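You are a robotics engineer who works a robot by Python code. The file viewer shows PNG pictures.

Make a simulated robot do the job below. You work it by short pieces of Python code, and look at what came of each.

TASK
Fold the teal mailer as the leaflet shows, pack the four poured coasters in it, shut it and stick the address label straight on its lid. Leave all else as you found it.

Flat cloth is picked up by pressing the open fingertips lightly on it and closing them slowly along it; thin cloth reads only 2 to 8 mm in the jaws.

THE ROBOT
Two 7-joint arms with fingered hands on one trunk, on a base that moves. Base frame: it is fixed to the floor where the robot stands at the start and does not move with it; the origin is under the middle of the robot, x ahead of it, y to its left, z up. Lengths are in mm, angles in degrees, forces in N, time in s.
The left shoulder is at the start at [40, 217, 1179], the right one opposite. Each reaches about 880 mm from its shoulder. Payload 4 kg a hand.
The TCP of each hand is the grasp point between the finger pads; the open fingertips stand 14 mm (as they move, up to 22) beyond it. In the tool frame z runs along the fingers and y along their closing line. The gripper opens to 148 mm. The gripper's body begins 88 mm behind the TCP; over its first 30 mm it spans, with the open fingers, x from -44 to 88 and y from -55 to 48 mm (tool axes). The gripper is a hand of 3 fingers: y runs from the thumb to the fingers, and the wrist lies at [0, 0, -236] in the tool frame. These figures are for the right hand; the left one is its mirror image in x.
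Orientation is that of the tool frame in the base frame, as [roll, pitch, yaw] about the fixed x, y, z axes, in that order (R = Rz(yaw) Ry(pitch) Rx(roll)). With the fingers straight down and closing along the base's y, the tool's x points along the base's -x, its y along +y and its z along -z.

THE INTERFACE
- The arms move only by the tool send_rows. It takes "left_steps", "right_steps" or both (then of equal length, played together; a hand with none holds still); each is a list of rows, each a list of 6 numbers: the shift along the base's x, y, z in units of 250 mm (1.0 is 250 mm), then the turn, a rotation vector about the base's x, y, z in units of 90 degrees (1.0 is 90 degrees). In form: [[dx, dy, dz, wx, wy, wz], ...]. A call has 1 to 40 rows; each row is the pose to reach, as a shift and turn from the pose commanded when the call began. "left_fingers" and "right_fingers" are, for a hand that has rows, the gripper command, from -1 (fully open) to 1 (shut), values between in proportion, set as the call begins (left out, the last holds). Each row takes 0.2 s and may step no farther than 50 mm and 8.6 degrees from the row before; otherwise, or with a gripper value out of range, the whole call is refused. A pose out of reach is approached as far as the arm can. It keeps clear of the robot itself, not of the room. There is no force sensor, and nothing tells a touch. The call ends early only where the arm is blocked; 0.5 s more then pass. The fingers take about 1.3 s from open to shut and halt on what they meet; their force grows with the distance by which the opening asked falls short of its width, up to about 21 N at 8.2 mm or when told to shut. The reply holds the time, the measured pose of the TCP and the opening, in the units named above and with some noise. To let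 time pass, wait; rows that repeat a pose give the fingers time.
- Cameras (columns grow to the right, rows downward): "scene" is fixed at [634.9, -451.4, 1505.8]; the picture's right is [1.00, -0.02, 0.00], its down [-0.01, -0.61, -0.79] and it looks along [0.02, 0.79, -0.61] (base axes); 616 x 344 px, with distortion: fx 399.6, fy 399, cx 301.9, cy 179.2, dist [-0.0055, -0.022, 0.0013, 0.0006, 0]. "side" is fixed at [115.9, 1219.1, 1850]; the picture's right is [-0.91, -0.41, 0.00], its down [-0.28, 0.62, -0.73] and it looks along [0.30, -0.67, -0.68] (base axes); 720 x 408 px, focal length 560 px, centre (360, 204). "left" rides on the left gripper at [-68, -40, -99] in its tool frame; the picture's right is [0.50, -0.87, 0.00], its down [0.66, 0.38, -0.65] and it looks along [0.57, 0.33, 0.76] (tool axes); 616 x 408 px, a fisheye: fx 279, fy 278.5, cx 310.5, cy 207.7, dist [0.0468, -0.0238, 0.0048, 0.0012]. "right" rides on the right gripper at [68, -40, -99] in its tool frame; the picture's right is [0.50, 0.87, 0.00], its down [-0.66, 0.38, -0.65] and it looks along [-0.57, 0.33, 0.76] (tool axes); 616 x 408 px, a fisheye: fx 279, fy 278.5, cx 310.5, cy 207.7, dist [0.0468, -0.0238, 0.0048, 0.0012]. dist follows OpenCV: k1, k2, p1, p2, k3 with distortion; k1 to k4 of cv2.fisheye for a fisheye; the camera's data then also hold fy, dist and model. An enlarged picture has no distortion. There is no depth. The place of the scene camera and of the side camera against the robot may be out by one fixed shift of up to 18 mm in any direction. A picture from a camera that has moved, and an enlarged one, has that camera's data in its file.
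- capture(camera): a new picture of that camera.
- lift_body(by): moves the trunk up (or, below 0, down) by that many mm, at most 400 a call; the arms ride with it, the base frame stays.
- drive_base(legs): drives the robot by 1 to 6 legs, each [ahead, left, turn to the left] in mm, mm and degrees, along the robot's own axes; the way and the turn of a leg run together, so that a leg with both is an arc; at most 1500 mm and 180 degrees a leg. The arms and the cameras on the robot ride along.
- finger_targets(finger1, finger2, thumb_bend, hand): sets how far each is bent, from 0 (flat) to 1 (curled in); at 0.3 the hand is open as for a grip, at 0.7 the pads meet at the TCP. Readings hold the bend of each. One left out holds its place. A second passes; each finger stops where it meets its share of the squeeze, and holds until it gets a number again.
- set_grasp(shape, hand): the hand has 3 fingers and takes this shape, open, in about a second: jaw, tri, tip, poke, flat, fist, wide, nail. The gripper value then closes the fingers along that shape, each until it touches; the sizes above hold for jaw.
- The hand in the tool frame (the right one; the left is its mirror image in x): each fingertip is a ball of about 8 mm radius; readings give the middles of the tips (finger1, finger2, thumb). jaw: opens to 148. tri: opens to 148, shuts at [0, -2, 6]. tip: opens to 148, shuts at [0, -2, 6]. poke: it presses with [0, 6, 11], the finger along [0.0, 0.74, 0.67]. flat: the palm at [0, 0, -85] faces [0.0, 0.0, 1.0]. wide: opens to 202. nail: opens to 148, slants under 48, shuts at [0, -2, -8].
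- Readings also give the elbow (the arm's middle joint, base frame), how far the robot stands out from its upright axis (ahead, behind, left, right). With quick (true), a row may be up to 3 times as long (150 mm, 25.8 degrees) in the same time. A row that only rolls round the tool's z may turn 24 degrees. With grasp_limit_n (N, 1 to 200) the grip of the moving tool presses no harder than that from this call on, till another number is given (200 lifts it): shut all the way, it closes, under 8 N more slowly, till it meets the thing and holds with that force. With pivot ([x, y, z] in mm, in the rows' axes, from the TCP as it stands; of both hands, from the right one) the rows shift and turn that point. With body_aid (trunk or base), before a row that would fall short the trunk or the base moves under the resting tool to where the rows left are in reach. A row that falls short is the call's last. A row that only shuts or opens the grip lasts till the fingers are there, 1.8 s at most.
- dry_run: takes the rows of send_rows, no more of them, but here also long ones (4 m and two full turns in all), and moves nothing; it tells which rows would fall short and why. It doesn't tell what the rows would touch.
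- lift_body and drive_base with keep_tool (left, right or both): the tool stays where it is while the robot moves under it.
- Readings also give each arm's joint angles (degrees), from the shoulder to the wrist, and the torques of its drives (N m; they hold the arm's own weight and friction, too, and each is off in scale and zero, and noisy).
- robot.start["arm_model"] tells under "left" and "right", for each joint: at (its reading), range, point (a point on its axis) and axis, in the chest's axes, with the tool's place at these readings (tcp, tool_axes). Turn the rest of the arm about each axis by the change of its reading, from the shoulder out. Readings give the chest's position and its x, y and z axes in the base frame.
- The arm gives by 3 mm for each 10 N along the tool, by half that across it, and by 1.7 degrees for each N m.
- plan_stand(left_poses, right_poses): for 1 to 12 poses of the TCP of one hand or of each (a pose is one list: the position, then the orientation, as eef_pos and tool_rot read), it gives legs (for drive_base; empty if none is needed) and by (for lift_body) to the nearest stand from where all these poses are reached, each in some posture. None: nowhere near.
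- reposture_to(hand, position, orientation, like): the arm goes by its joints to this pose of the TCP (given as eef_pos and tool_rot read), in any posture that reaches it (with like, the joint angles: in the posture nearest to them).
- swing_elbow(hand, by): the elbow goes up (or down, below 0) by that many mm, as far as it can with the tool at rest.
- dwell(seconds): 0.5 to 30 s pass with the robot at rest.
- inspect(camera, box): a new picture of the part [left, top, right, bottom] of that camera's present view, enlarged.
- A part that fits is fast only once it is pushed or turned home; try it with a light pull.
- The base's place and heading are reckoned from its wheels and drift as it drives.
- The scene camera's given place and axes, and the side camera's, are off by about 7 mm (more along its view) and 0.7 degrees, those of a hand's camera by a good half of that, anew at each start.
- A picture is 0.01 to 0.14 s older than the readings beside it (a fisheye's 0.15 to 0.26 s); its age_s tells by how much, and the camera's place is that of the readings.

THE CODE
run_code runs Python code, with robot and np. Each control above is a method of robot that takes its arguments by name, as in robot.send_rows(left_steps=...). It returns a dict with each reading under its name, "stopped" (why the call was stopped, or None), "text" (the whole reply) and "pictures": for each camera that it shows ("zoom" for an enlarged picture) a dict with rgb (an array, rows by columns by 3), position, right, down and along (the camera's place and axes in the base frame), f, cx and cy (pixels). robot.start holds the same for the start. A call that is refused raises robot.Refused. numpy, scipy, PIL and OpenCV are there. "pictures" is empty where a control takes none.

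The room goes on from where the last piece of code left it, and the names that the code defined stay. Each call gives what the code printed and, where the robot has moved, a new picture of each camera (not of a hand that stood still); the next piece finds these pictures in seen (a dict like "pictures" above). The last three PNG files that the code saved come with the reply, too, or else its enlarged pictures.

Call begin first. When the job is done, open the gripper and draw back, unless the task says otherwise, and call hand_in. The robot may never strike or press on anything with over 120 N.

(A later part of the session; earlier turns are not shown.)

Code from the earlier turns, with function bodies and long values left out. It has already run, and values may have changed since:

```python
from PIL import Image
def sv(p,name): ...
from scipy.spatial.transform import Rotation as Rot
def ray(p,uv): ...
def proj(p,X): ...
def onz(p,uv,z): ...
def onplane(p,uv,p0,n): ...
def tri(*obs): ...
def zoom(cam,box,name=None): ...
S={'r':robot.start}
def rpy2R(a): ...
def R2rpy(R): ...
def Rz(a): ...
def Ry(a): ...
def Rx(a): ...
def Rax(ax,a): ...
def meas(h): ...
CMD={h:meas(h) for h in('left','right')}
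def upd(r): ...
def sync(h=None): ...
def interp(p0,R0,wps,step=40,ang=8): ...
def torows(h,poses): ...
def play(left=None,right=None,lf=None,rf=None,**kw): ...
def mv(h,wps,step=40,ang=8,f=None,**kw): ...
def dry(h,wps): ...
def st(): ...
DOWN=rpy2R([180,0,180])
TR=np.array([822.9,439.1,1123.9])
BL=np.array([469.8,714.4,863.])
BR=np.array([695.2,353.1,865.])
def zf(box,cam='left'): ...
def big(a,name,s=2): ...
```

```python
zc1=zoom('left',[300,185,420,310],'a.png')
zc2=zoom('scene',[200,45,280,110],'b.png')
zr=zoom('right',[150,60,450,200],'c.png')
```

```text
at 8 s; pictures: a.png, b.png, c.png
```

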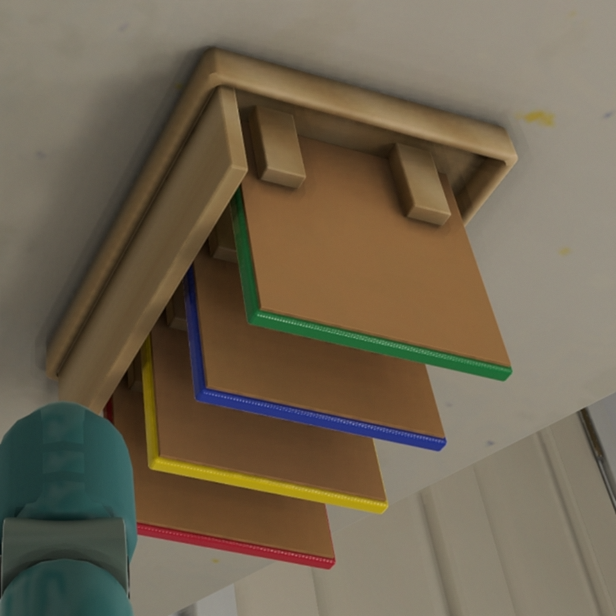

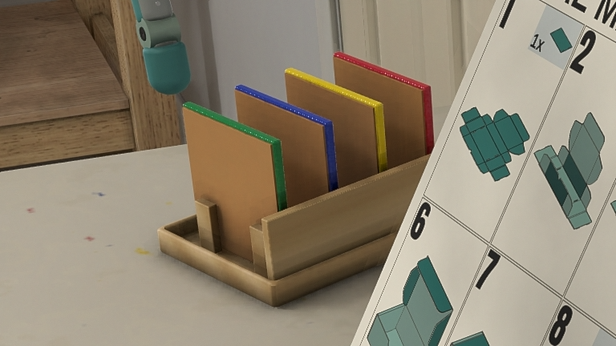

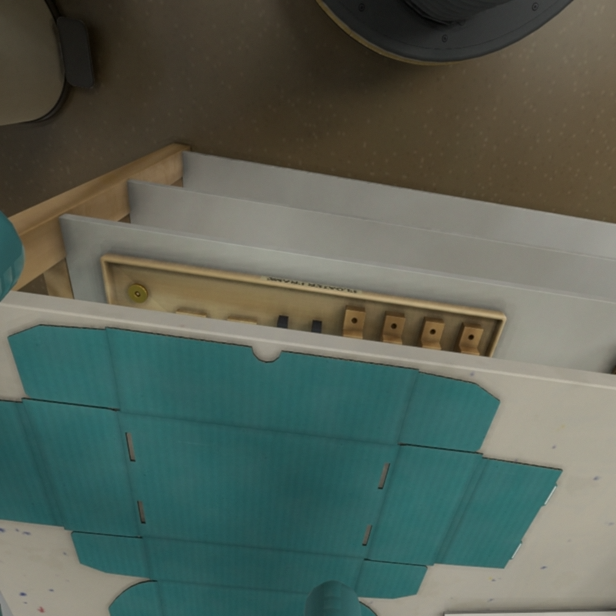

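```python
import time, os
print(os.cpu_count())
r=mv('left',[((380,450,1130),Rz(-118)@DOWN),((430,330,1100),Rz(-170)@DOWN)]); st()
```

```text
2
left [ 426.7  328.1 1100.3] [-179.8    0.    10. ] err [-3.3 -1.9  0.3] 0.2 gap 147.6 J [146.1, -15.5, 138.7, 109.1, 19.9, 68.7, 27.4] elb [256.4, 136.4, 1464.0]
right [ 382.2   35.9 1089.8] [-179.9   -0.2 -180. ] err [ 1.1 -1.  -1.1] 0.1 gap 147.9 J [99.6, 6.6, -72.7, 104.5, -125.0, 133.1, 142.2] elb [401.9, -231.6, 1248.0]
at 12 s; pictures: scene, left, side
```

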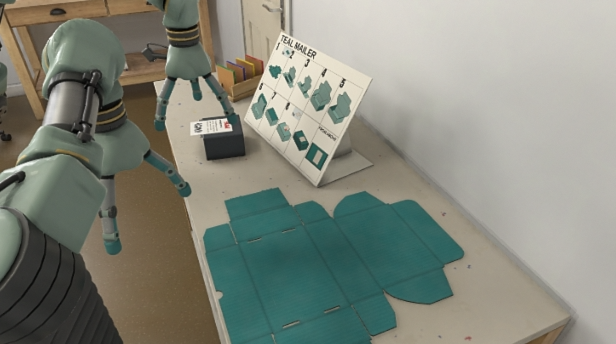

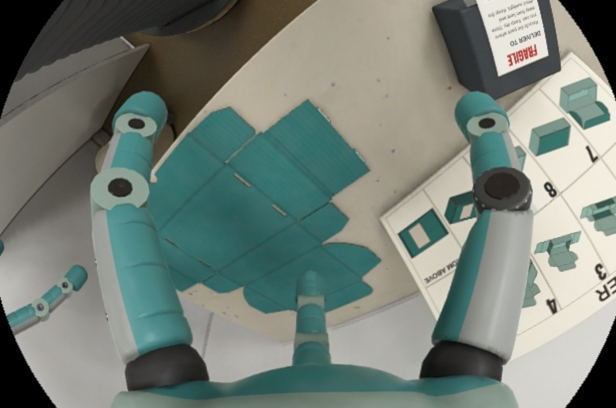

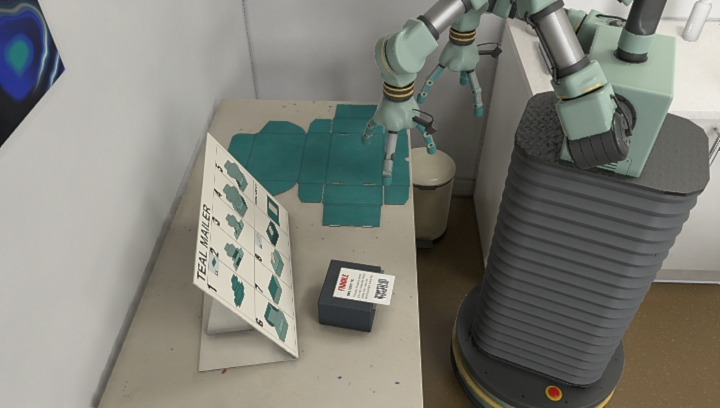

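```python
P0=robot.start['pictures']
TH=21.8
def T(p): return Rz(-TH)@np.array(p,float)
X,e=tri((P0['side'],(432,166)),(P0['right'],(110,25))); print('bin lid',X,e,T(X))
for n,uv in [('front right corner',(408,103)),('front edge near',(423,405)),('back right',(221,100)),('back near',(98,405))]:
    print(n,T(onz(P0['side'],uv,860)))
for n,uv in [('back right',(571,318)),('front left',(153,82)),('front',(222,343)),('front',(190,222))]:
    print(n,T(onz(P0['scene'],uv,860)))
for n,uv in [('cabinet top corner',(505,25)),('cab',(530,95))]:
    print(n,T(onz(P0['side'],uv,900)))
print('cab foot',T(onz(P0['side'],(719,283),0)),T(onz(P0['side'],(640,281),0)),T(onz(P0['side'],(487,265),0)))
print('box centre',T([627,82,863]))
print('leaflet',T(BR),T(TR),T(BL))
print('label',T([335.5,569.6,935]),T([352.6,496.1,937]),T([464,522,935]))
print('coaster',tri((zc1,(256,320)),(zc2,(279,141))),tri((zc1,(510,373)),(zc2,(184,103))),tri((zc1,(334,562)),(zc2,(334,53))))
```

```text
bin lid [ 576.  -536.3  393.8] [3.7, 3.7] [ 335.6 -711.8  393.8]
front right corner [ 464.6 -450.5  860. ]
front edge near [461.9 575.4 860. ]
back right [1067.7 -445.3  860. ]
back near [1069.2  598.4  860. ]
back right [1041.9 -458.3  860. ]
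front left [456.6 922.7 860. ]
front [ 440.4 -255.4  860. ]
front [445.3  70.6 860. ]
cabinet top corner [  89.4 -937.6  900. ]
cab [  85.  -448.5  900. ]
cab foot [-890.5 -461.8   -0. ] [-562.3 -460.1    0. ] [  71.  -524.7    0. ]
box centre [ 612.6 -156.7  863. ]
leaflet [776.6  69.7 865. ] [ 927.1  102.1 1123.9] [701.5 488.8 863. ]
label [523.  404.3 935. ] [511.6 329.7 937. ] [624.7 312.4 935. ]
coaster (array([424.9, 892.2, 955.5]), [0.5, 0.5]) (array([354.5, 949.8, 959.6]), [0.9, 0.9]) (array([ 446.5, 1046.4,  957.5]), [0.0, 0.0])
at 12 s; pictures: none, as the robot has not moved
```

```python
r=upd(robot.drive_base(legs=[[0,0,21.6],[90,-90,0]])); sync(); print(r['text'])
```

```text
time_s: 14.7
left_eef_pos: [395.2, 411.0, 1102.7]
left_tool_rot: [179.9, 0.2, 31.3]
left_finger_gap: 147.6
left_shape: jaw
left_bend: [0.3, 0.3, 0.3]
left_fingertips: [[-71.4, 41.0, 5.8], [70.8, 41.3, 6.0], [-0.3, -81.5, 6.4]]
left_joint angles: [146.1, -15.4, 138.6, 108.9, 19.7, 69.2, 27.5]
left_joint torques: [12.39, 0.38, -4.1, -2.64, -0.04, 0.15, 0.1]
left_elbow: [311.1, 169.8, 1463.3]
right_eef_pos: [457.7, 121.0, 1091.3]
right_tool_rot: [-179.9, 0.0, -158.8]
right_finger_gap: 147.9
right_shape: jaw
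right_bend: [0.3, 0.3, 0.3]
right_fingertips: [[70.5, 41.1, 5.0], [-70.5, 40.4, 6.8], [0.2, -82.2, 5.8]]
right_joint angles: [99.6, 6.6, -72.6, 104.5, -125.0, 133.1, 142.3]
right_joint torques: [18.09, 0.74, 4.45, -2.44, -0.08, -0.16, -0.01]
right_elbow: [574.6, -121.5, 1248.9]
trunk travel left (down, up): [-350.0, 155.0]
robot x, y, heading: [116.2, -50.5, 21.0]
stands out: [514.0, 276.0, 421.0, 293.0]
chest position: [121.5, -48.8, 1178.7]
chest axes: [[0.9328, 0.3604, -0.0035], [-0.3605, 0.9328, -0.0011], [0.0028, 0.0023, 1.0]]
at 15 s; pictures: scene, right, left, side
```

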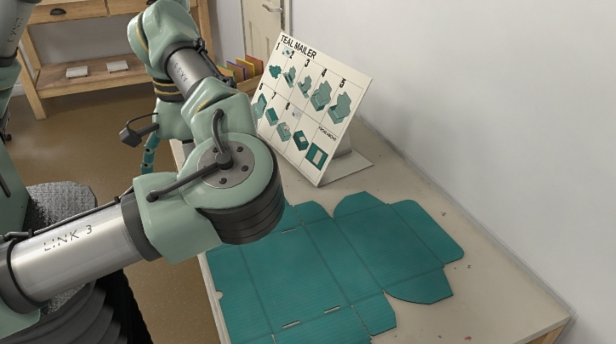

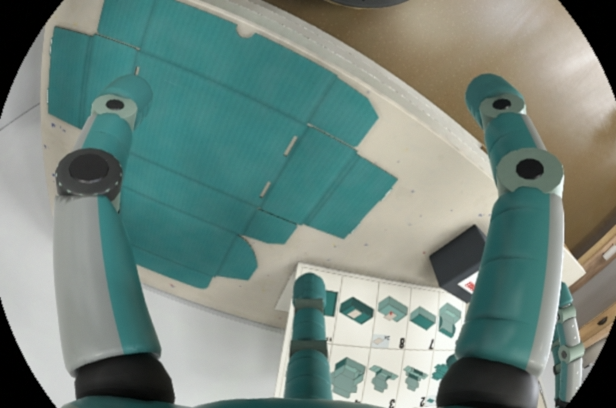

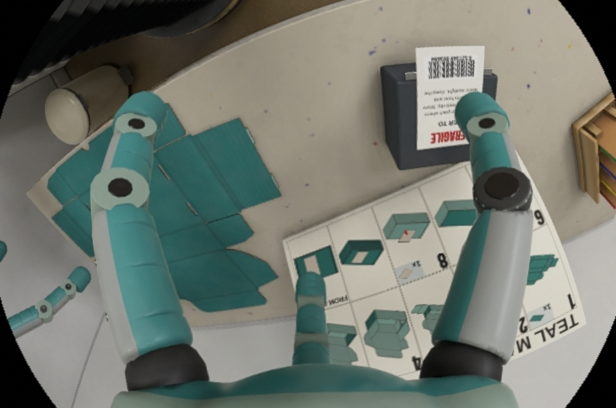

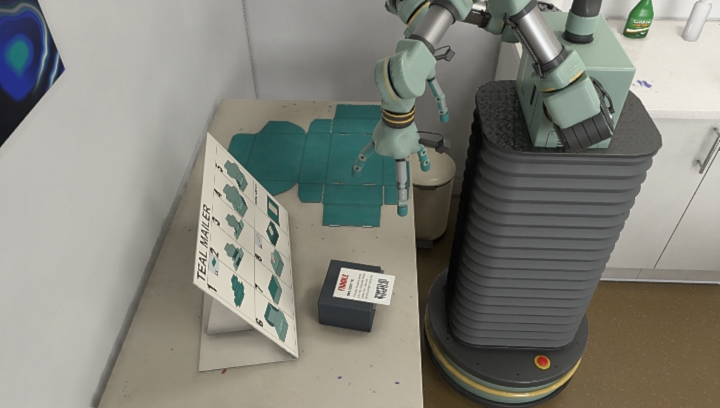

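```python
W=Rz(-TH); OFF=np.zeros(3)
def meas(h):
    r=S['r']; return W@np.array(r[h+'_eef_pos'],float)+OFF,W@rpy2R(r[h+'_tool_rot'])
def torows(h,poses):
    p0,R0=CMD[h]
    return [list(map(float,np.r_[W.T@(p-p0)/250,W.T@Rot.from_matrix(R@R0.T).as_rotvec()/(np.pi/2)])) for p,R in poses]
def tips(h):
    p,R=meas(h); return p+np.array(S['r'][h+'_fingertips'])@R.T
def st(hs=('left','right')):
    r=S['r']
    if isinstance(hs,str): hs=[hs]
    for h in hs:
        p,R=meas(h)
        print(h,p,R2rpy(R),'err',p-CMD[h][0],round(np.degrees(Rot.from_matrix(R@CMD[h][1].T).magnitude()),1),'gap',r[h+'_finger_gap'],'bend',r[h+'_bend'],'J',np.round(r[h+'_joint angles']).astype(int),'elb',np.round(W@np.array(r[h+'_elbow'])).astype(int))
        print('   tips',tips(h).round(1).tolist())
sync(); st()
r=play(left=interp(*CMD['left'],[((520,120,1100),Rz(-150)@DOWN)]),right=interp(*CMD['right'],[((480,-230,1080),Rz(0)@DOWN)])); st()
FT={}
for b in [0,0.1,0.2,0.3,0.4,0.5,0.6,0.7,0.8,0.9,1.0]:
    r=upd(robot.finger_targets(finger1=0.2,finger2=0.2,thumb_bend=b,hand='right')); FT[b]=r['right_fingertips'][2]; print(b,r['right_bend'],r['right_fingertips'])
for s in ['tri','tip','poke','flat','fist','wide','nail','jaw']:
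    r=upd(robot.set_grasp(shape=s,hand='right')); print(s,r['right_bend'],r['right_fingertips'],r['right_finger_gap'])
```

```text
left [ 519.6  234.8 1102.7] [179.9   0.2   9.5] err [0. 0. 0.] 0.0 gap 147.6 bend [0.3, 0.3, 0.3] J [146 -15 139 109  20  69  28] elb [ 352   42 1463]
   tips [[455.9, 182.6, 1097.2], [596.2, 205.8, 1096.5], [505.8, 315.2, 1096.2]]
right [ 469.9  -57.6 1091.3] [-179.9    0.   179.4] err [0. 0. 0.] 0.0 gap 147.9 bend [0.3, 0.3, 0.3] J [ 100    7  -73  104 -125  133  142] elb [ 488 -326 1249]
   tips [[399.8, -15.8, 1086.2], [540.8, -18.0, 1084.4], [468.8, -139.8, 1085.6]]
left [ 519.1  193.8 1100. ] [-179.8    0.1   16.7] err [-0.9 73.8  0. ] 13.3 gap 147.6 bend [0.3, 0.3, 0.3] J [150 -17 146 111  18  66  44] elb [ 330   30 1473]
   tips [[462.5, 134.0, 1094.2], [598.8, 174.6, 1093.7], [495.4, 271.8, 1093.9]]
right [ 472.7 -128.5 1087.5] [-179.9   -0.1  179.4] err [ -7.3 101.5   7.5] 0.6 gap 147.9 bend [0.3, 0.3, 0.3] J [  99   18  -72  113 -123  133  139] elb [ 476 -396 1243]
   tips [[402.6, -86.7, 1082.6], [543.6, -88.9, 1080.5], [471.6, -210.7, 1081.8]]
0 [0.21, 0.21, 0.01] [[80.0, 45.9, -0.9], [-80.1, 46.0, 0.1], [0.1, -111.5, -13.5]]
0.1 [0.21, 0.21, 0.13] [[80.0, 45.9, -0.9], [-80.1, 46.0, 0.1], [0.0, -104.0, -7.1]]
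0.2 [0.21, 0.21, 0.11] [[80.0, 45.9, -0.9], [-80.1, 46.0, 0.1], [0.4, -92.5, 0.7]]
0.3 [0.21, 0.21, 0.17] [[80.0, 45.9, -0.9], [-80.1, 46.0, 0.1], [0.2, -81.3, 6.9]]
0.4 [0.21, 0.21, 0.2] [[80.0, 45.9, -0.9], [-80.1, 46.0, 0.1], [0.0, -86.2, 3.1]]
0.5 [0.21, 0.21, 0.31] [[80.0, 45.9, -0.9], [-80.1, 46.0, 0.1], [0.0, -69.4, 8.8]]
0.6 [0.21, 0.21, 0.37] [[80.0, 45.9, -0.9], [-80.1, 46.0, 0.1], [-0.8, -31.9, 9.1]]
0.7 [0.21, 0.21, 0.7] [[80.0, 45.9, -0.9], [-80.1, 46.0, 0.1], [0.7, -7.5, 4.6]]
0.8 [0.21, 0.21, 0.8] [[80.0, 45.9, -0.9], [-80.1, 46.0, 0.1], [-0.1, 8.5, -5.2]]
0.9 [0.21, 0.21, 0.89] [[80.0, 45.9, -0.9], [-80.1, 46.0, 0.1], [0.0, 21.2, -18.8]]
1.0 [0.21, 0.21, 1.0] [[80.0, 45.9, -0.9], [-80.1, 46.0, 0.1], [0.7, 28.5, -31.9]]
tri [0.29, 0.29, 0.33] [[72.1, 41.1, 5.2], [-72.1, 42.4, 5.6], [0.2, -77.0, 8.6]] 140.7
tip [0.3, 0.3, 0.31] [[70.5, 41.2, 6.1], [-71.3, 40.9, 6.6], [0.4, -82.3, 6.1]] 146.9
poke [0.78, 0.78, 0.94] [[15.3, 8.1, -31.9], [-15.3, 8.3, -30.0], [-0.6, 5.1, 3.8]] 0.0
flat [0.61, 0.6, 0.79] [[13.3, 12.5, 13.6], [-17.5, 8.9, 14.0], [0.1, 32.5, -8.8]] 141.9
fist [0.86, 0.96, 1.0] [[-13.6, -10.4, -16.7], [14.7, -21.6, -36.1], [-0.2, 32.9, -37.0]] 0.2
wide [0.23, 0.27, 0.1] [[80.5, 43.3, 2.3], [-77.3, 40.6, 3.3], [0.7, -95.7, -4.1]] 167.5
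nail [0.29, 0.29, 0.15] [[71.8, 41.9, 6.4], [-71.6, 42.4, 6.2], [0.0, -81.7, 5.9]] 147.9
jaw [0.3, 0.3, 0.23] [[71.6, 41.5, 5.4], [-70.8, 40.7, 6.4], [0.0, -81.7, 5.9]] 147.9
at 38 s; pictures: scene, right, left, side
```

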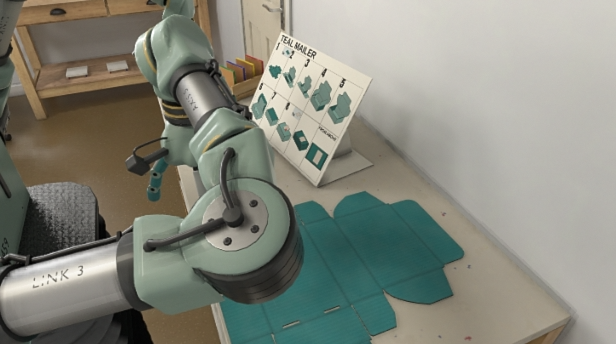

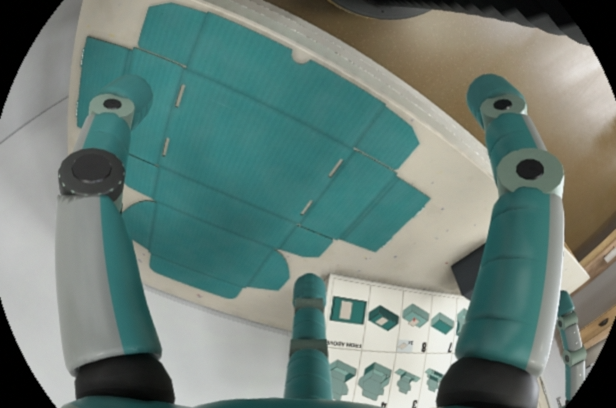

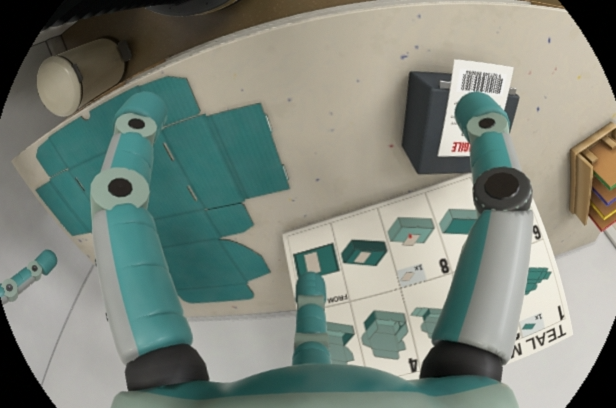

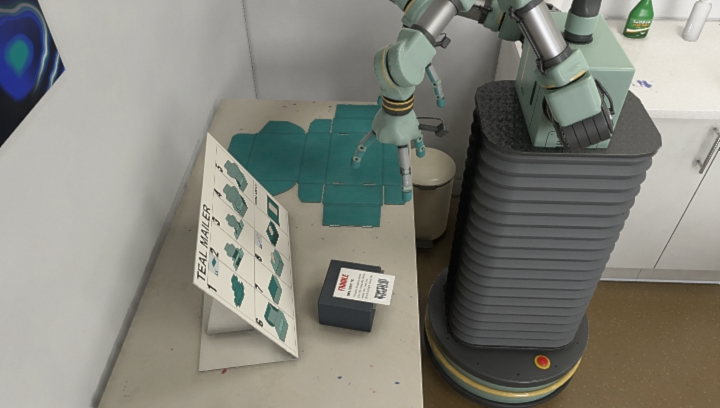

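```python
AM=robot.start['arm_model']
def fk_chest(h,q,full=False):
    m=AM[h]; R=np.eye(3); t=np.zeros(3); pts=[]; axs=[]
    for i in range(7):
        a=np.array(m['axis'][i]); a=a/np.linalg.norm(a); p=np.array(m['point'][i])
        pts.append(R@p+t); axs.append(R@a)
        th=np.radians(q[i]-m['at'][i]); K=np.array([[0,-a[2],a[1]],[a[2],0,-a[0]],[-a[1],a[0],0]])
        Ri=np.eye(3)+np.sin(th)*K+(1-np.cos(th))*K@K
        t=R@(p-Ri@p)+t; R=R@Ri
    P=R@np.array(m['tcp'])+t; Rt=R@np.array(m['tool_axes']).T
    return (P,Rt,np.array(pts),np.array(axs)) if full else (P,Rt)
def chest():
    r=S['r']; return W@np.array(r['chest position'])+OFF, W@np.array(r['chest axes']).T
def fk(h,q,full=False):
    c,C=chest(); P,Rt,pts,axs=fk_chest(h,q,True)
    return (c+C@P,C@Rt,c+pts@C.T,axs@C.T) if full else (c+C@P,C@Rt)
for h in('left','right'):
    P,Rt,pts,axs=fk(h,S['r'][h+'_joint angles'],True); print(h,P,meas(h)[0],R2rpy(Rt),R2rpy(meas(h)[1])); print(pts)
print(np.array(S['r']['chest axes']),chest())
def ik(h,p,R,q0,iters=80,margin=4,pref=None):
    q=np.array(q0,float); rg=np.array(AM[h]['range']); lo=rg[:,0]+margin; hi=rg[:,1]-margin
    for it in range(iters):
        P,Rt,pts,axs=fk(h,q,True)
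        e=np.r_[(p-P)/300,Rot.from_matrix(R@Rt.T).as_rotvec()]
        J=np.r_[np.cross(axs,P-pts).T/300,axs.T]
        free=np.ones(7,bool)
        for k in range(3):
            Jf=J*free
            dq=Jf.T@np.linalg.solve(Jf@Jf.T+1e-3*np.eye(6),e)
            if pref is not None and it<iters-15:
                g=np.radians(np.array(pref)-q)*0.15*free
                dq+=g-Jf.T@np.linalg.solve(Jf@Jf.T+1e-4*np.eye(6),Jf@g)
            bad=((q<=lo+1e-6)&(dq<0))|((q>=hi-1e-6)&(dq>0))
            if not bad.any(): break
            free&=~bad
        dq=np.degrees(dq); m=np.abs(dq).max()
        if m>20: dq*=20/m
        q=np.clip(q+dq,lo,hi)
        if np.abs(e).max()<1e-4 and (pref is None or m<0.05): break
    P,Rt=fk(h,q)
    return q,np.linalg.norm(p-P),np.degrees(Rot.from_matrix(R@Rt.T).magnitude())
def iks(h,p,R,n=30,seed=0,show=True):
    rng=np.random.default_rng(seed); rg=np.array(AM[h]['range']); mid=rg.mean(1); out=[]
    for i in range(n):
        q,ep,er=ik(h,np.array(p,float),R,rng.uniform(rg[:,0],rg[:,1]),pref=mid,iters=60)
        if ep<2 and er<1 and not any(np.abs(q-o).max()<25 for o in out): out.append(q)
    out.sort(key=lambda q:-np.min(np.minimum(q-rg[:,0],rg[:,1]-q)))
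    if show:
        for q in out: print('  ',np.round(q).astype(int),'margin',round(np.min(np.minimum(q-rg[:,0],rg[:,1]-q))),'elb',np.round(fk(h,q,True)[2][3]).astype(int))
    return out
t0=time.time()
print('L');o=iks('left',(560,0,900),Rz(-150)@DOWN)
print('R');o=iks('right',(560,-250,900),Rz(0)@DOWN); print(time.time()-t0)
```

```text
left [ 514.5  189.8 1104.3] [ 519.2  193.5 1100.1] [-179.7   -0.2   16.8] [-179.8    0.1   16.7]
[[ 131.3   51.8 1179.4]
 [ 132.1  121.9 1179.6]
 [ 184.1   88.6 1270.2]
 [ 329.6   26.4 1473.2]
 [ 403.6   76.3 1444.4]
 [ 514.1  188.5 1340. ]
 [ 514.2  188.8 1285. ]]
right [ 469.3 -130.7 1090.5] [ 474.3 -127.4 1087.1] [179.9   0.2 179.2] [-179.9   -0.1  179.4]
[[ 127.9 -240.9 1178.9]
 [ 127.  -311.1 1178.8]
 [ 229.8 -345.3 1195.2]
 [ 477.  -397.9 1244.1]
 [ 493.9 -311.3 1276. ]
 [ 468.5 -131.  1326.2]
 [ 468.7 -130.9 1271.2]]
[[ 0.9  0.4 -0. ]
 [-0.4  0.9  0. ]
 [ 0.   0.   1. ]] (array([  94.4,  -91.9, 1178.4]), array([[ 1.,  0.,  0.],
       [-0.,  1.,  0.],
       [-0.,  0.,  1.]]))
L
   [ 90  28 -99 104 118 -98  47] margin 40 elb [ 471  262 1177]
   [  91   28 -100  104 -121   97  168] margin 4 elb [ 471  261 1181]
R
   [  87   35  -94  106  118 -103   13] margin 38 elb [ 440 -501 1159]
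   [  92   35 -101  106 -120   96  132] margin 38 elb [ 442 -499 1183]
5.992734432220459
at 38 s; pictures: none, as the robot has not moved
```

```python
STD=('time_s','left_','right_','trunk travel','robot x','stands out','chest ','left joints allow','right joints allow')
def upd(r):
    S['r']=r
    ex=[l for l in r['text'].split('\n') if l.strip() and not l.startswith(STD)]
    S['short']=bool(ex) 
    if r.get('stopped'): print('STOPPED:',r['stopped'])
    if ex: print('NOTE:',' | '.join(ex))
    return r
def play(left=None,right=None,lf=None,rf=None,**kw):
    P={'left':left,'right':right}; P={k:list(v) for k,v in P.items() if v is not None}
    n=max(len(v) for v in P.values())
    for k in P: P[k]+= [P[k][-1]]*(n-len(P[k]))
    i=0; r=None; S['ok']=True
    while i<n:
        j=min(n,i+40)
        for k in P:
            for m in range(i,j):
                if Rot.from_matrix(P[k][m][1]@CMD[k][1].T).magnitude()>np.radians(165): j=min(j,max(m,i+1)); break
        a=dict(kw)
        for k in P: a[k+'_steps']=torows(k,P[k][i:j])
        if i==0:
            if lf is not None: a['left_fingers']=lf
            if rf is not None: a['right_fingers']=rf
        r=upd(robot.send_rows(**a))
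        far=any(np.linalg.norm(meas(k)[0]-P[k][j-1][0])>15 for k in P)
        if r.get('stopped') or far:
            print('SHORT; resync'); S['ok']=False
            for k in P: sync(k)
            return r
        for k in P: CMD[k]=P[k][j-1]
        i=j
    return r
CAL={k:np.zeros(6) for k in('left','right','scene','side')}
def conv(p,cam,r=None):
    q={k:v for k,v in p.items()}
    q['cam']=cam
    q['pos0']=W@np.array(p['position'],float)
    q['ax0']=W@np.array([p['right'],p['down'],p['along']],float).T
    if cam in('left','right'):
        r=r if (r is not None and cam+'_tool_rot' in r) else S['r']
        q['Rt']=W@rpy2R(r[cam+'_tool_rot']); q['pos0']=q['pos0']+OFF
    else: q['Rt']=np.eye(3)
    return applycal(q)
def applycal(q,c=None):
    c=CAL[q['cam']] if c is None else c
    dR=Rot.from_rotvec(q['Rt']@np.radians(c[3:])).as_matrix()
    A=dR@q['ax0']; q['right'],q['down'],q['along']=A.T
    q['position']=q['pos0']+q['Rt']@c[:3]
    return q
def cap(cam):
    r=robot.capture(camera=cam); return conv(r['pictures'][cam],cam,r)
def zoom(cam,box,name=None):
    r=robot.inspect(camera=cam,box=[int(b) for b in box]); p=conv(r['pictures']['zoom'],cam,r)
    if name: sv(p,name)
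    return p
def zat(cam,X,half,name=None,base=None):
    p=base or cap(cam); u,v=proj(p,X)[0]; H,Wd=p['rgb'].shape[:2]
    hy=half if cam in('left','right') else half*H/Wd
    u=np.clip(u,half,Wd-half); v=np.clip(v,hy,H-hy)
    return zoom(cam,[u-half,v-hy,u+half,v+hy],name)
sync()
r=mv('right',((500,-230,1050),Rz(-30)@DOWN)); st()
print(robot.capture(camera='right')['text'])
print(robot.inspect(camera='right',box=[200,50,400,250])['text'])
```

```text
left [ 519.9  190.4 1099.9] [-179.8    0.1   16.7] err [ 0.7 -3.2 -0.2] 0.0 gap 147.6 bend [0.3, 0.3, 0.3] J [150 -17 146 111  18  66  44] elb [ 330   30 1471]
   tips [[463.2, 130.6, 1094.1], [599.5, 171.2, 1093.6], [496.1, 268.3, 1093.8]]
right [ 498.8 -229.6 1048.5] [179.8  -0.1 150.3] err [-1.2  0.4 -1.5] 0.4 gap 147.9 bend [0.3, 0.3, 0.23] J [  93   34  -72  118 -129  134  155] elb [ 445 -489 1200]
   tips [[457.2, -158.0, 1043.4], [580.5, -229.3, 1042.1], [458.3, -300.5, 1042.3]]
taken
2.66 times; it has an f, cx and cy of its own
at 39 s; pictures: scene, right, side, 055_zoom.png
```

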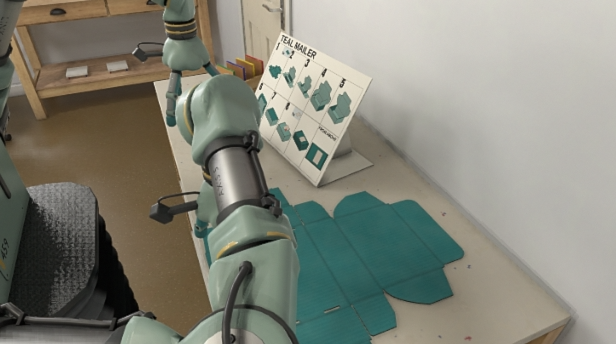

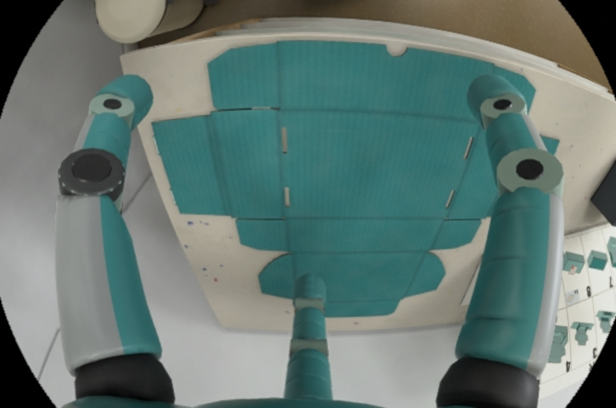

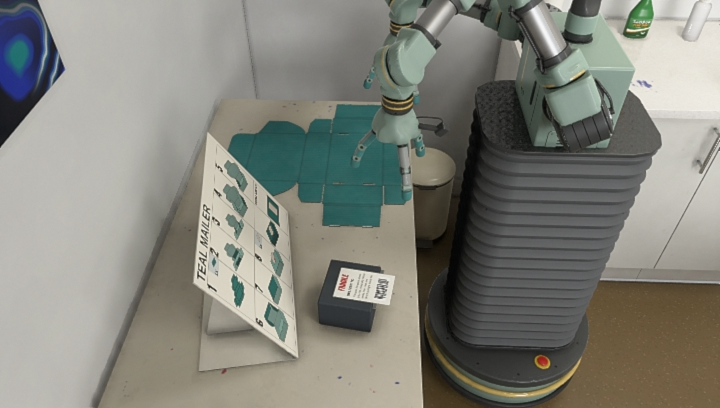

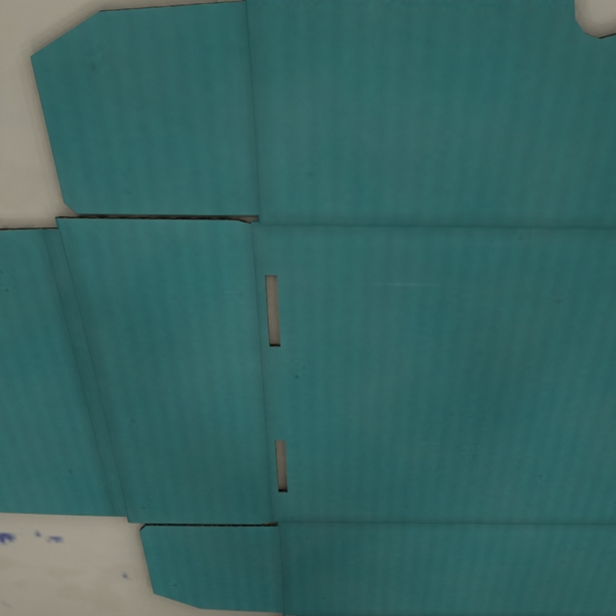

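```python
VIEWS=[]
def grab(cam):
    L=[cap(cam)]
    if cam in('left','right'):
        for b in ([150,10,310,170],[310,10,470,170],[150,130,310,290],[310,130,470,290],[230,60,390,220]): L.append(zoom(cam,b))
    VIEWS.append(L); return L
def tiny(): Image.new('RGB',(8,8)).save('t.png')
def tiltR(yaw,az,t):
    # hand down, turned by yaw, then fingers tilted by t toward azimuth az
    a=np.radians(az); return Rax([np.sin(a),-np.cos(a),0],t)@Rz(yaw)@DOWN
grab('right')
for p,R in [((620,-260,1020),tiltR(-30,0,10)),((640,-330,1050),tiltR(20,50,0)),((560,-180,1000),tiltR(-10,20,25)),((600,-330,980),tiltR(40,70,25)),((600,-100,1030),tiltR(-75,-45,5))]:
    r=mv('right',(p,R)); robot.dwell(seconds=0.5); upd(robot.dwell(seconds=0.5)); st('right'); 
    if not S['ok']: break
    grab('right')
tiny()
```

```text
right [ 620.8 -259.6 1019.5] [174.8   8.8 149.7] err [ 0.8  0.4 -0.5] 0.2 gap 147.9 bend [0.3, 0.3, 0.23] J [  91   35  -77  102 -138  122  143] elb [ 440 -495 1193]
   tips [[581.0, -187.9, 1006.9], [702.3, -259.6, 1027.7], [581.8, -330.4, 1006.4]]
right [ 640.6 -332.5 1050.1] [-180.     0.3 -160.1] err [ 0.6 -2.5  0.1] 0.3 gap 147.9 bend [0.3, 0.3, 0.23] J [ 103   38  -91   85 -122  121   75] elb [ 427 -513 1244]
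   tips [[559.2, -317.8, 1044.3], [693.4, -270.1, 1044.1], [668.5, -409.3, 1044.2]]
right [ 560.1 -181.3 1003.1] [166.8  21.5 167.6] err [ 0.1 -1.3  3.1] 0.1 gap 147.9 bend [0.3, 0.3, 0.23] J [  86   33  -76  127 -148  114  152] elb [ 443 -488 1160]
   tips [[502.5, -126.0, 980.8], [632.2, -155.1, 1031.9], [552.1, -259.6, 980.4]]
right [ 600.5 -331.7  979.5] [ 166.4   21.6 -142.8] err [ 0.5 -1.7 -0.5] 0.5 gap 147.9 bend [0.3, 0.3, 0.23] J [  80   56  -72  103 -110   93   68] elb [ 346 -600 1149]
   tips [[521.0, -339.9, 957.3], [627.2, -260.0, 1008.7], [655.0, -388.3, 956.3]]
NOTE: right hand out of reach, approached as far as the arm can: row 15 (row 15: joint 5, 7 at its end (1 is at the shoulder); short by 8.0 mm and 4.0 degrees)
right [ 600.5 -109.7 1029. ] [176.9   4.6 108.9] err [ 0.5 -9.7 -1. ] 4.1 gap 147.9 bend [0.3, 0.3, 0.23] J [  86    9  -68   89 -163  151  174] elb [ 494 -341 1166]
   tips [[616.9, -28.9, 1020.1], [662.2, -163.6, 1030.5], [523.9, -136.9, 1018.7]]
at 56 s; pictures: scene, right, side, t.png
```

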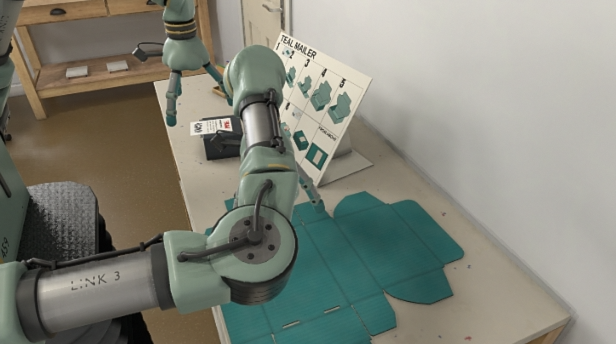

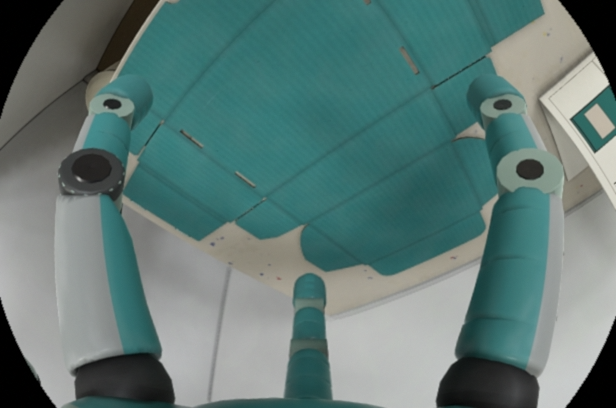

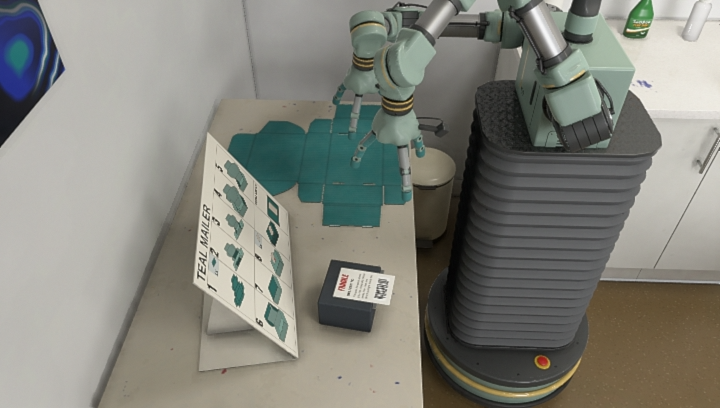

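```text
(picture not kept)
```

```python
import inspect as _i
_play=play
def play(left=None,right=None,lf=None,rf=None,**kw):
    P={'left':left,'right':right}; P={k:list(v) for k,v in P.items() if v is not None}
    n=max(len(v) for v in P.values())
    for k in P: P[k]+= [P[k][-1]]*(n-len(P[k]))
    i=0; r=None; S['ok']=True
    while i<n:
        j=min(n,i+40)
        for k in P:
            for m in range(i,j):
                if Rot.from_matrix(P[k][m][1]@CMD[k][1].T).magnitude()>np.radians(165): j=min(j,max(m,i+1)); break
        a=dict(kw)
        for k in P: a[k+'_steps']=torows(k,P[k][i:j])
        if i==0:
            if lf is not None: a['left_fingers']=lf
            if rf is not None: a['right_fingers']=rf
        r=upd(robot.send_rows(**a))
        far=any(np.linalg.norm(meas(k)[0]-P[k][j-1][0])>20 for k in P)
        if r.get('stopped') or far or 'out of reach' in r['text'] or 'short by' in r['text']:
            print('SHORT; resync'); S['ok']=False
            for k in P: sync(k)
            return r
        for k in P: CMD[k]=P[k][j-1]
        i=j
    return r
def repost(h,p,R,like=None):
    a=dict(hand=h,position=list(map(float,W.T@(np.array(p,float)-OFF))),orientation=list(map(float,R2rpy(W.T@R))))
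    if like is not None: a['like']=[float(x) for x in like]
    r=upd(robot.reposture_to(**a)); CMD[h]=(np.array(p,float),R); return r
def wait(s=0.5): return upd(robot.dwell(seconds=s))
sync('right')
mv('right',((470,-470,1080),Rz(20)@DOWN)); st('right')
o=iks('left',(520,120,1080),Rz(-170)@DOWN)
o2=iks('left',(520,120,1080),Rz(-50)@DOWN)
```

```text
right [ 470.6 -468.9 1080. ] [ 179.9   -0.5 -159.9] err [0.6 1.1 0. ] 0.5 gap 147.9 bend [0.3, 0.3, 0.23] J [ 108   70  -84  116 -126  137   66] elb [ 269 -641 1228]
   tips [[389.1, -454.5, 1075.3], [523.1, -406.4, 1073.1], [498.6, -545.6, 1074.0]]
   [ 116   47  -99  113 -107  112  130] margin 31 elb [ 383  363 1296]
   [ 115   47  -97  113  147 -114   24] margin 17 elb [ 385  363 1291]
   [-40 143  45 113 -80  81 131] margin 4 elb [ 346  321 1402]
   [-40 143  44 113 147 -81  -2] margin 4 elb [ 346  321 1402]
   [ 125   45 -111  113  -98  102 -108] margin 31 elb [ 371  356 1330]
   [ 128   44 -117  113  145  -98  132] margin 19 elb [ 366  351 1345]
   [-40 143  44 113 147 -81 118] margin 4 elb [ 346  321 1402]
   [ -40  143   44  113  -80   81 -109] margin 4 elb [ 346  321 1402]
at 59 s; pictures: scene, right, side
```

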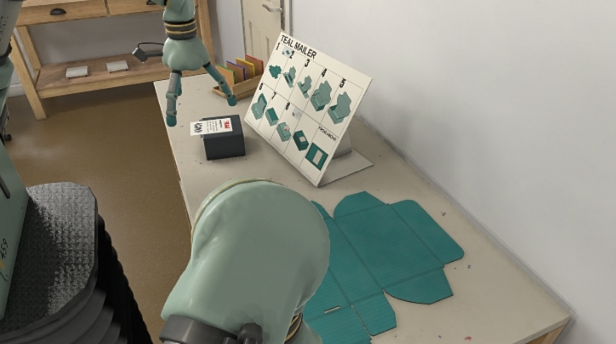

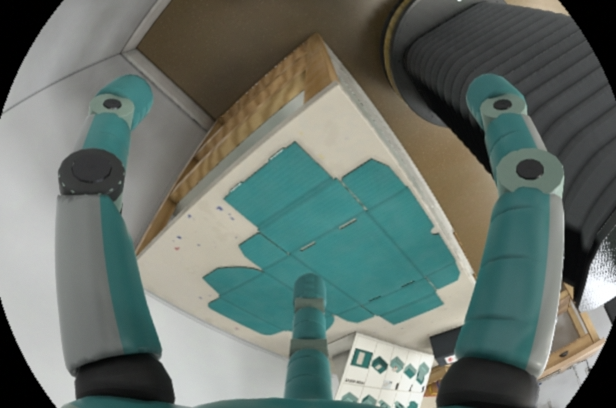

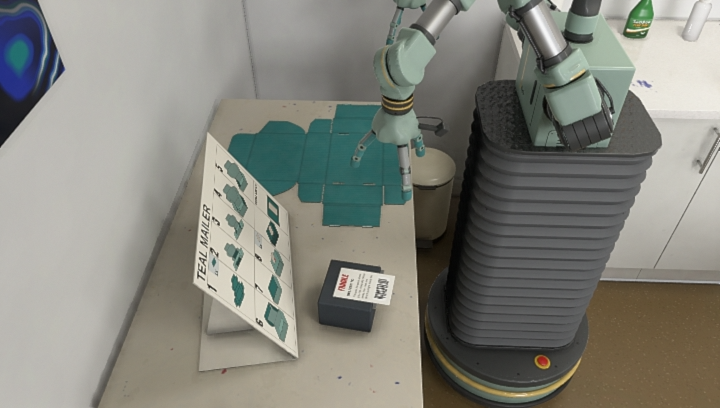

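```python
grab('right')
r=repost('left',(520,150,1100),Rz(-170)@DOWN,like=[115,47,-97,113,147,-114,24]); st('left')
```

```text
Traceback (most recent call last):
  File "code18", line 3, in <module>
    r=repost('left',(520,150,1100),Rz(-170)@DOWN,like=[115,47,-97,113,147,-114,24]); st('left')
  File "code17", line 31, in repost
    r=upd(robot.reposture_to(**a)); CMD[h]=(np.array(p,float),R); return r
          ~~~~~~~~~~~~~~~~~~^^^^^
Refused: it found no way there; nothing moved
at 59 s; pictures: scene, side, 114_zoom.png, 115_zoom.png, 116_zoom.png
```

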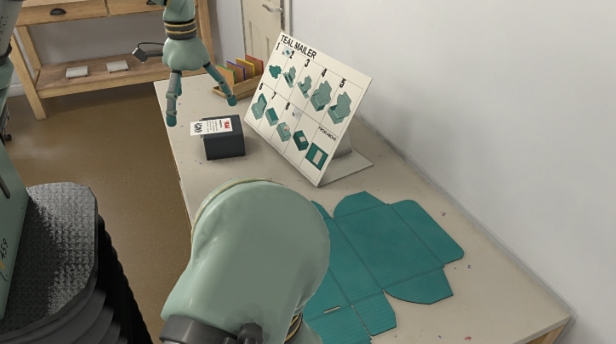

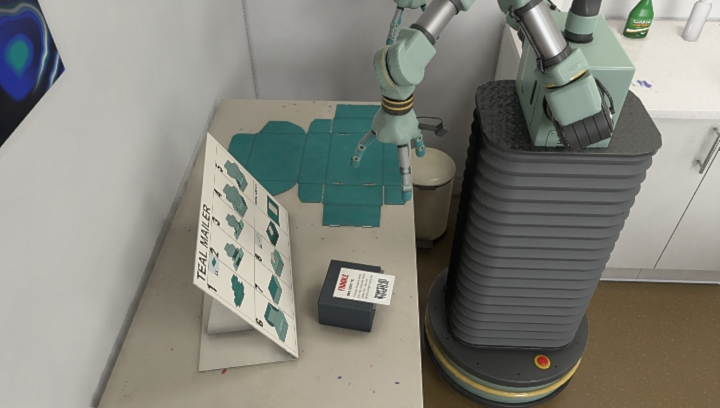

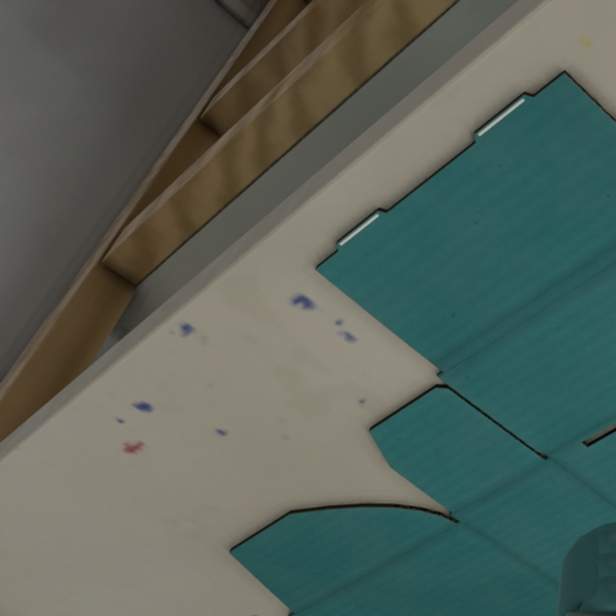

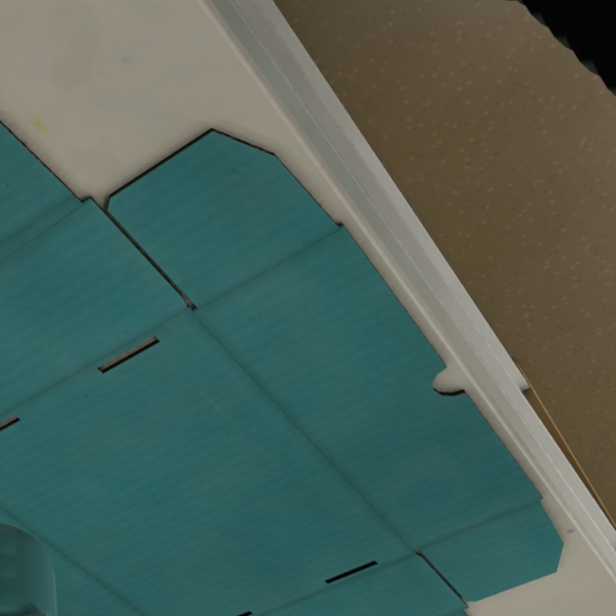

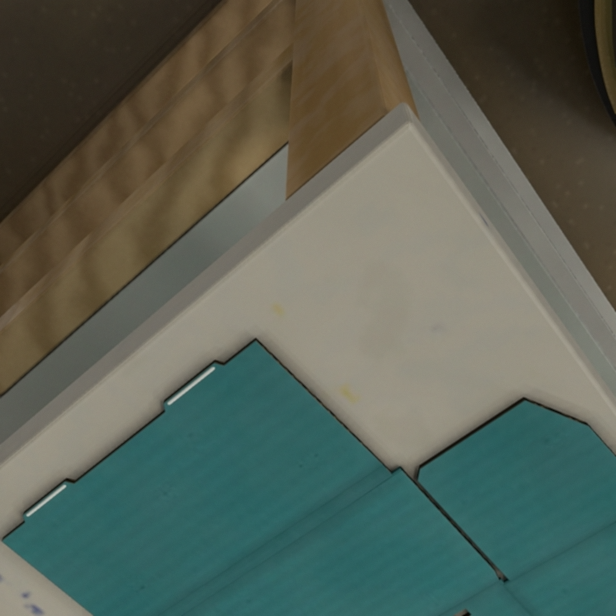

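```python
q0=np.array(S['r']['left_joint angles'])
path=[q0,[110,15,80,110,26,110,60],[60,25,35,95,30,70,50],[40,35,-15,80,80,0,40],[70,45,-65,100,130,-70,30],[115,47,-97,113,147,-114,24]]
for a,b in zip(path[:-1],path[1:]):
    for t in (0.33,0.66,1):
        q=np.array(a)*(1-t)+np.array(b)*t; P,Rt,pts,_=fk('left',q,True); print(np.round(q),'tcp',P,'z',Rt[:,2].round(2),'elb',pts[3],'wr',pts[5])
```

```text
[137.  -7. 125. 111.  21.  80.  49.] tcp [ 453.9  288.  1068. ] z [-0.1 -0.2 -1. ] elb [ 395.9  100.5 1435.3] wr [ 480.3  329.1 1298.6]
[124.   4. 103. 110.  23.  95.  54.] tcp [ 377.7  374.2 1052.1] z [-0.1 -0.2 -1. ] elb [ 438.9  172.3 1375.9] wr [ 402.4  431.9 1279.3]
[110.  15.  80. 110.  26. 110.  60.] tcp [ 295.2  453.3 1071. ] z [-0.1 -0.1 -1. ] elb [ 456.7  240.1 1304.5] wr [ 317.9  482.6 1303.7]
[ 93.  18.  65. 105.  27.  97.  57.] tcp [ 205.8  524.3 1140.1] z [-0.6  0.2 -0.8] elb [ 471.3  257.7 1214.8] wr [ 347.5  483.1 1324. ]
[ 77.  22.  50. 100.  29.  84.  53.] tcp [ 200.   558.2 1266.3] z [-0.9  0.4 -0.2] elb [ 461.6  273.5 1125.8] wr [ 409.6  465.8 1321.7]
[60 25 35 95 30 70 50] tcp [ 310.1  546.1 1375.3] z [-0.8  0.5  0.4] elb [ 427.6  288.2 1041.1] wr [ 489.5  434.4 1271. ]
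[53. 28. 18. 90. 46. 47. 47.] tcp [ 505.7  510.7 1433.3] z [-0.2  0.5  0.8] elb [ 406.6  300.1 1015.5] wr [ 552.2  389.4 1236.6]
[47. 32.  2. 85. 63. 24. 43.] tcp [ 711.7  409.1 1360.1] z [0.5 0.3 0.8] elb [382.1 311.2 991. ] wr [ 599.8  344.3 1163.1]
[ 40  35 -15  80  80   0  40] tcp [ 832.8  278.1 1147. ] z [ 0.9 -0.1  0.4] elb [352.8 322.4 967.7] wr [ 617.7  306.8 1055. ]
[ 50.  38. -32.  87.  96. -23.  37.] tcp [ 812.4  106.1 1140.9] z [ 0.8 -0.6  0.1] elb [ 378.6  332.9 1010.4] wr [ 625.1  245.5 1108.9]
[ 60.  42. -48.  93. 113. -46.  33.] tcp [ 726.    -4.6 1085.6] z [ 0.5 -0.8 -0.2] elb [ 394.5  344.3 1054.3] wr [ 615.1  196.  1140.5]
[ 70  45 -65 100 130 -70  30] tcp [ 604.2  -25.5 1011.2] z [ 0.  -0.8 -0.6] elb [ 400.8  357.3 1098.8] wr [ 594.3  163.  1152.3]
[ 85.  46. -76. 104. 136. -85.  28.] tcp [ 566.3    0.3 1029.3] z [-0.1 -0.6 -0.8] elb [ 411.3  358.9 1164.5] wr [ 578.3  141.2 1217.8]
[100.  46. -86. 109. 141. -99.  26.] tcp [ 540.8   52.4 1050.7] z [-0.1 -0.3 -0.9] elb [ 405.4  361.3 1229.9] wr [ 552.7  127.9 1273.6]
[ 115   47  -97  113  147 -114   24] tcp [ 523.4  121.8 1085.7] z [ 0. -0. -1.] elb [ 382.8  364.7 1293. ] wr [ 519.6  122.7 1321.4]
at 59 s; pictures: none, as the robot has not moved
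```

```python
path=[q0,[110,15,80,110,26,110,60],[85,25,45,100,30,70,50],[70,35,15,95,55,30,45],[65,40,-15,95,85,-10,40],[80,45,-50,100,115,-50,30],[100,47,-75,108,135,-85,25],[115,47,-97,113,147,-114,24]]
lo=9999
for a,b in zip(path[:-1],path[1:]):
    for t in (0.5,1):
        q=np.array(a)*(1-t)+np.array(b)*t; P,Rt,pts,_=fk('left',q,True); print(np.round(q),'tcp',P,'z',Rt[:,2].round(2),'elb',pts[3],'wr',pts[5])
for q in path[1:]:
    P,Rt=fk('left',q)
    r=repost('left',P,Rt,like=q); print(np.round(r['left_joint angles']),r['time_s'])
st('left')
```

```text
[130.  -1. 113. 110.  22.  88.  52.] tcp [ 415.8  333.6 1056.3] z [-0.1 -0.2 -1. ] elb [ 421.1  138.  1406.6] wr [ 443.5  388.1 1284. ]
[110.  15.  80. 110.  26. 110.  60.] tcp [ 295.2  453.3 1071. ] z [-0.1 -0.1 -1. ] elb [ 456.7  240.1 1304.5] wr [ 317.9  482.6 1303.7]
[ 98.  20.  62. 105.  28.  90.  55.] tcp [ 178.5  536.9 1174.5] z [-0.6  0.2 -0.7] elb [ 464.   267.1 1239. ] wr [ 326.9  483.9 1349.8]
[ 85  25  45 100  30  70  50] tcp [ 163.8  560.2 1357.2] z [-0.9  0.4 -0.1] elb [ 457.6  291.  1174.8] wr [ 376.9  462.1 1380.4]
[78. 30. 30. 98. 42. 50. 48.] tcp [ 249.2  544.3 1505.6] z [-0.7  0.5  0.5] elb [ 442.3  313.3 1140.3] wr [ 422.3  430.5 1393.2]
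[70 35 15 95 55 30 45] tcp [ 414.9  473.5 1586.8] z [-0.3  0.3  0.9] elb [ 422.3  333.9 1108.2] wr [ 480.7  394.9 1374.6]
[68. 38.  0. 95. 70. 10. 42.] tcp [ 572.6  348.4 1586. ] z [0.2 0.  1. ] elb [ 414.7  340.5 1098.6] wr [ 525.8  341.8 1355.1]
[ 65  40 -15  95  85 -10  40] tcp [ 699.4  208.3 1485.3] z [ 0.6 -0.4  0.7] elb [ 406.   347.1 1087.7] wr [ 565.4  292.8 1310.7]
[ 72.  42. -32.  98. 100. -30.  35.] tcp [ 712.6   64.8 1398.9] z [ 0.6 -0.7  0.3] elb [ 410.5  353.  1121.7] wr [ 572.1  235.4 1317. ]
[ 80  45 -50 100 115 -50  30] tcp [ 683.6  -12.4 1269.8] z [ 0.5 -0.9 -0.1] elb [ 409.4  360.  1153.1] wr [ 574.3  193.3 1305.2]
[ 90.  46. -62. 104. 125. -68.  28.] tcp [ 627.7  -28.3 1203.6] z [ 0.3 -0.8 -0.5] elb [ 408.6  362.1 1195.7] wr [ 556.4  162.  1322.9]
[100  47 -75 108 135 -85  25] tcp [ 575.2    2.7 1145.3] z [ 0.2 -0.6 -0.8] elb [ 400.6  365.2 1236.4] wr [ 537.4  141.2 1332.2]
[ 108.   47.  -86.  110.  141. -100.   24.] tcp [ 547.1   55.  1104.4] z [ 0.1 -0.3 -0.9] elb [ 393.6  364.5 1265.3] wr [ 528.5  128.  1327.8]
[ 115   47  -97  113  147 -114   24] tcp [ 523.4  121.8 1085.7] z [ 0. -0. -1.] elb [ 382.8  364.7 1293. ] wr [ 519.6  122.7 1321.4]
[110.  15.  79. 111.  25. 111.  59.] 62.6
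[120.   7.  80. 101. -36.  53. 116.] 65.7
Traceback (most recent call last):
  File "code20", line 9, in <module>
    r=repost('left',P,Rt,like=q); print(np.round(r['left_joint angles']),r['time_s'])
  File "code17", line 31, in repost
    r=upd(robot.reposture_to(**a)); CMD[h]=(np.array(p,float),R); return r
          ~~~~~~~~~~~~~~~~~~^^^^^
Refused: it found no way there; nothing moved
at 66 s; pictures: scene, left, side
```

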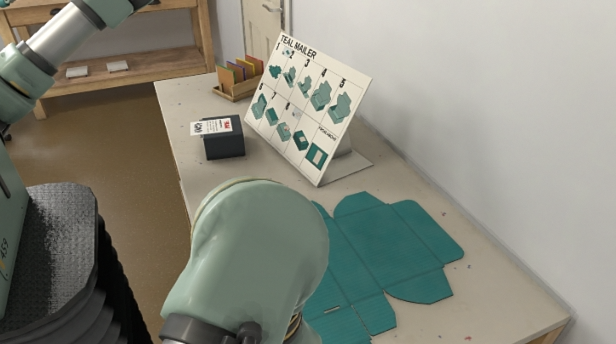

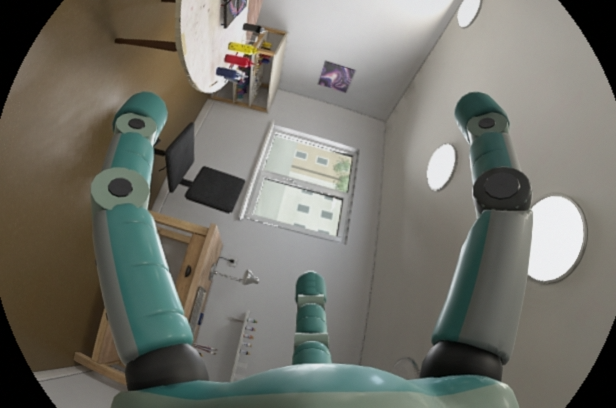

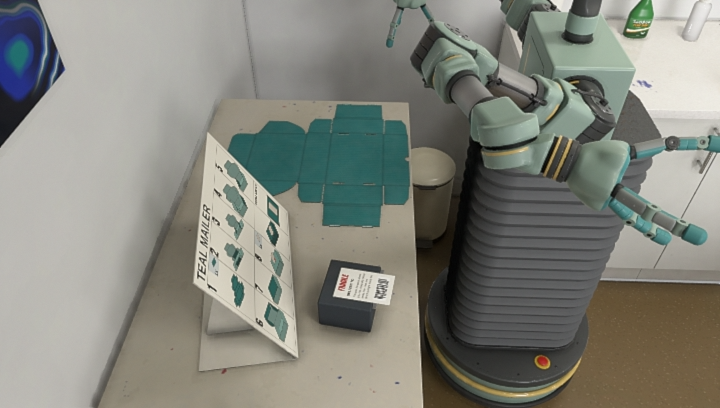

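```python
SIDEV=[zoom('side',b) for b in ([220,95,340,163],[300,95,420,163],[220,150,340,218],[300,160,420,228])]
tiny()
r=upd(robot.swing_elbow(hand='left',by=-160)); st('left')
```

```text
left [ 162.2  562.  1352.9] [-98.  -45.1  70.9] err [-0.8  0.1 -1.6] 0.1 gap 147.6 bend [0.3, 0.3, 0.3] J [ 91  20  52 101  23  60  61] elb [ 470  266 1207]
   tips [[155.3, 542.1, 1273.1], [188.0, 637.2, 1373.6], [126.9, 514.1, 1409.0]]
at 68 s; pictures: scene, side, t.png
```

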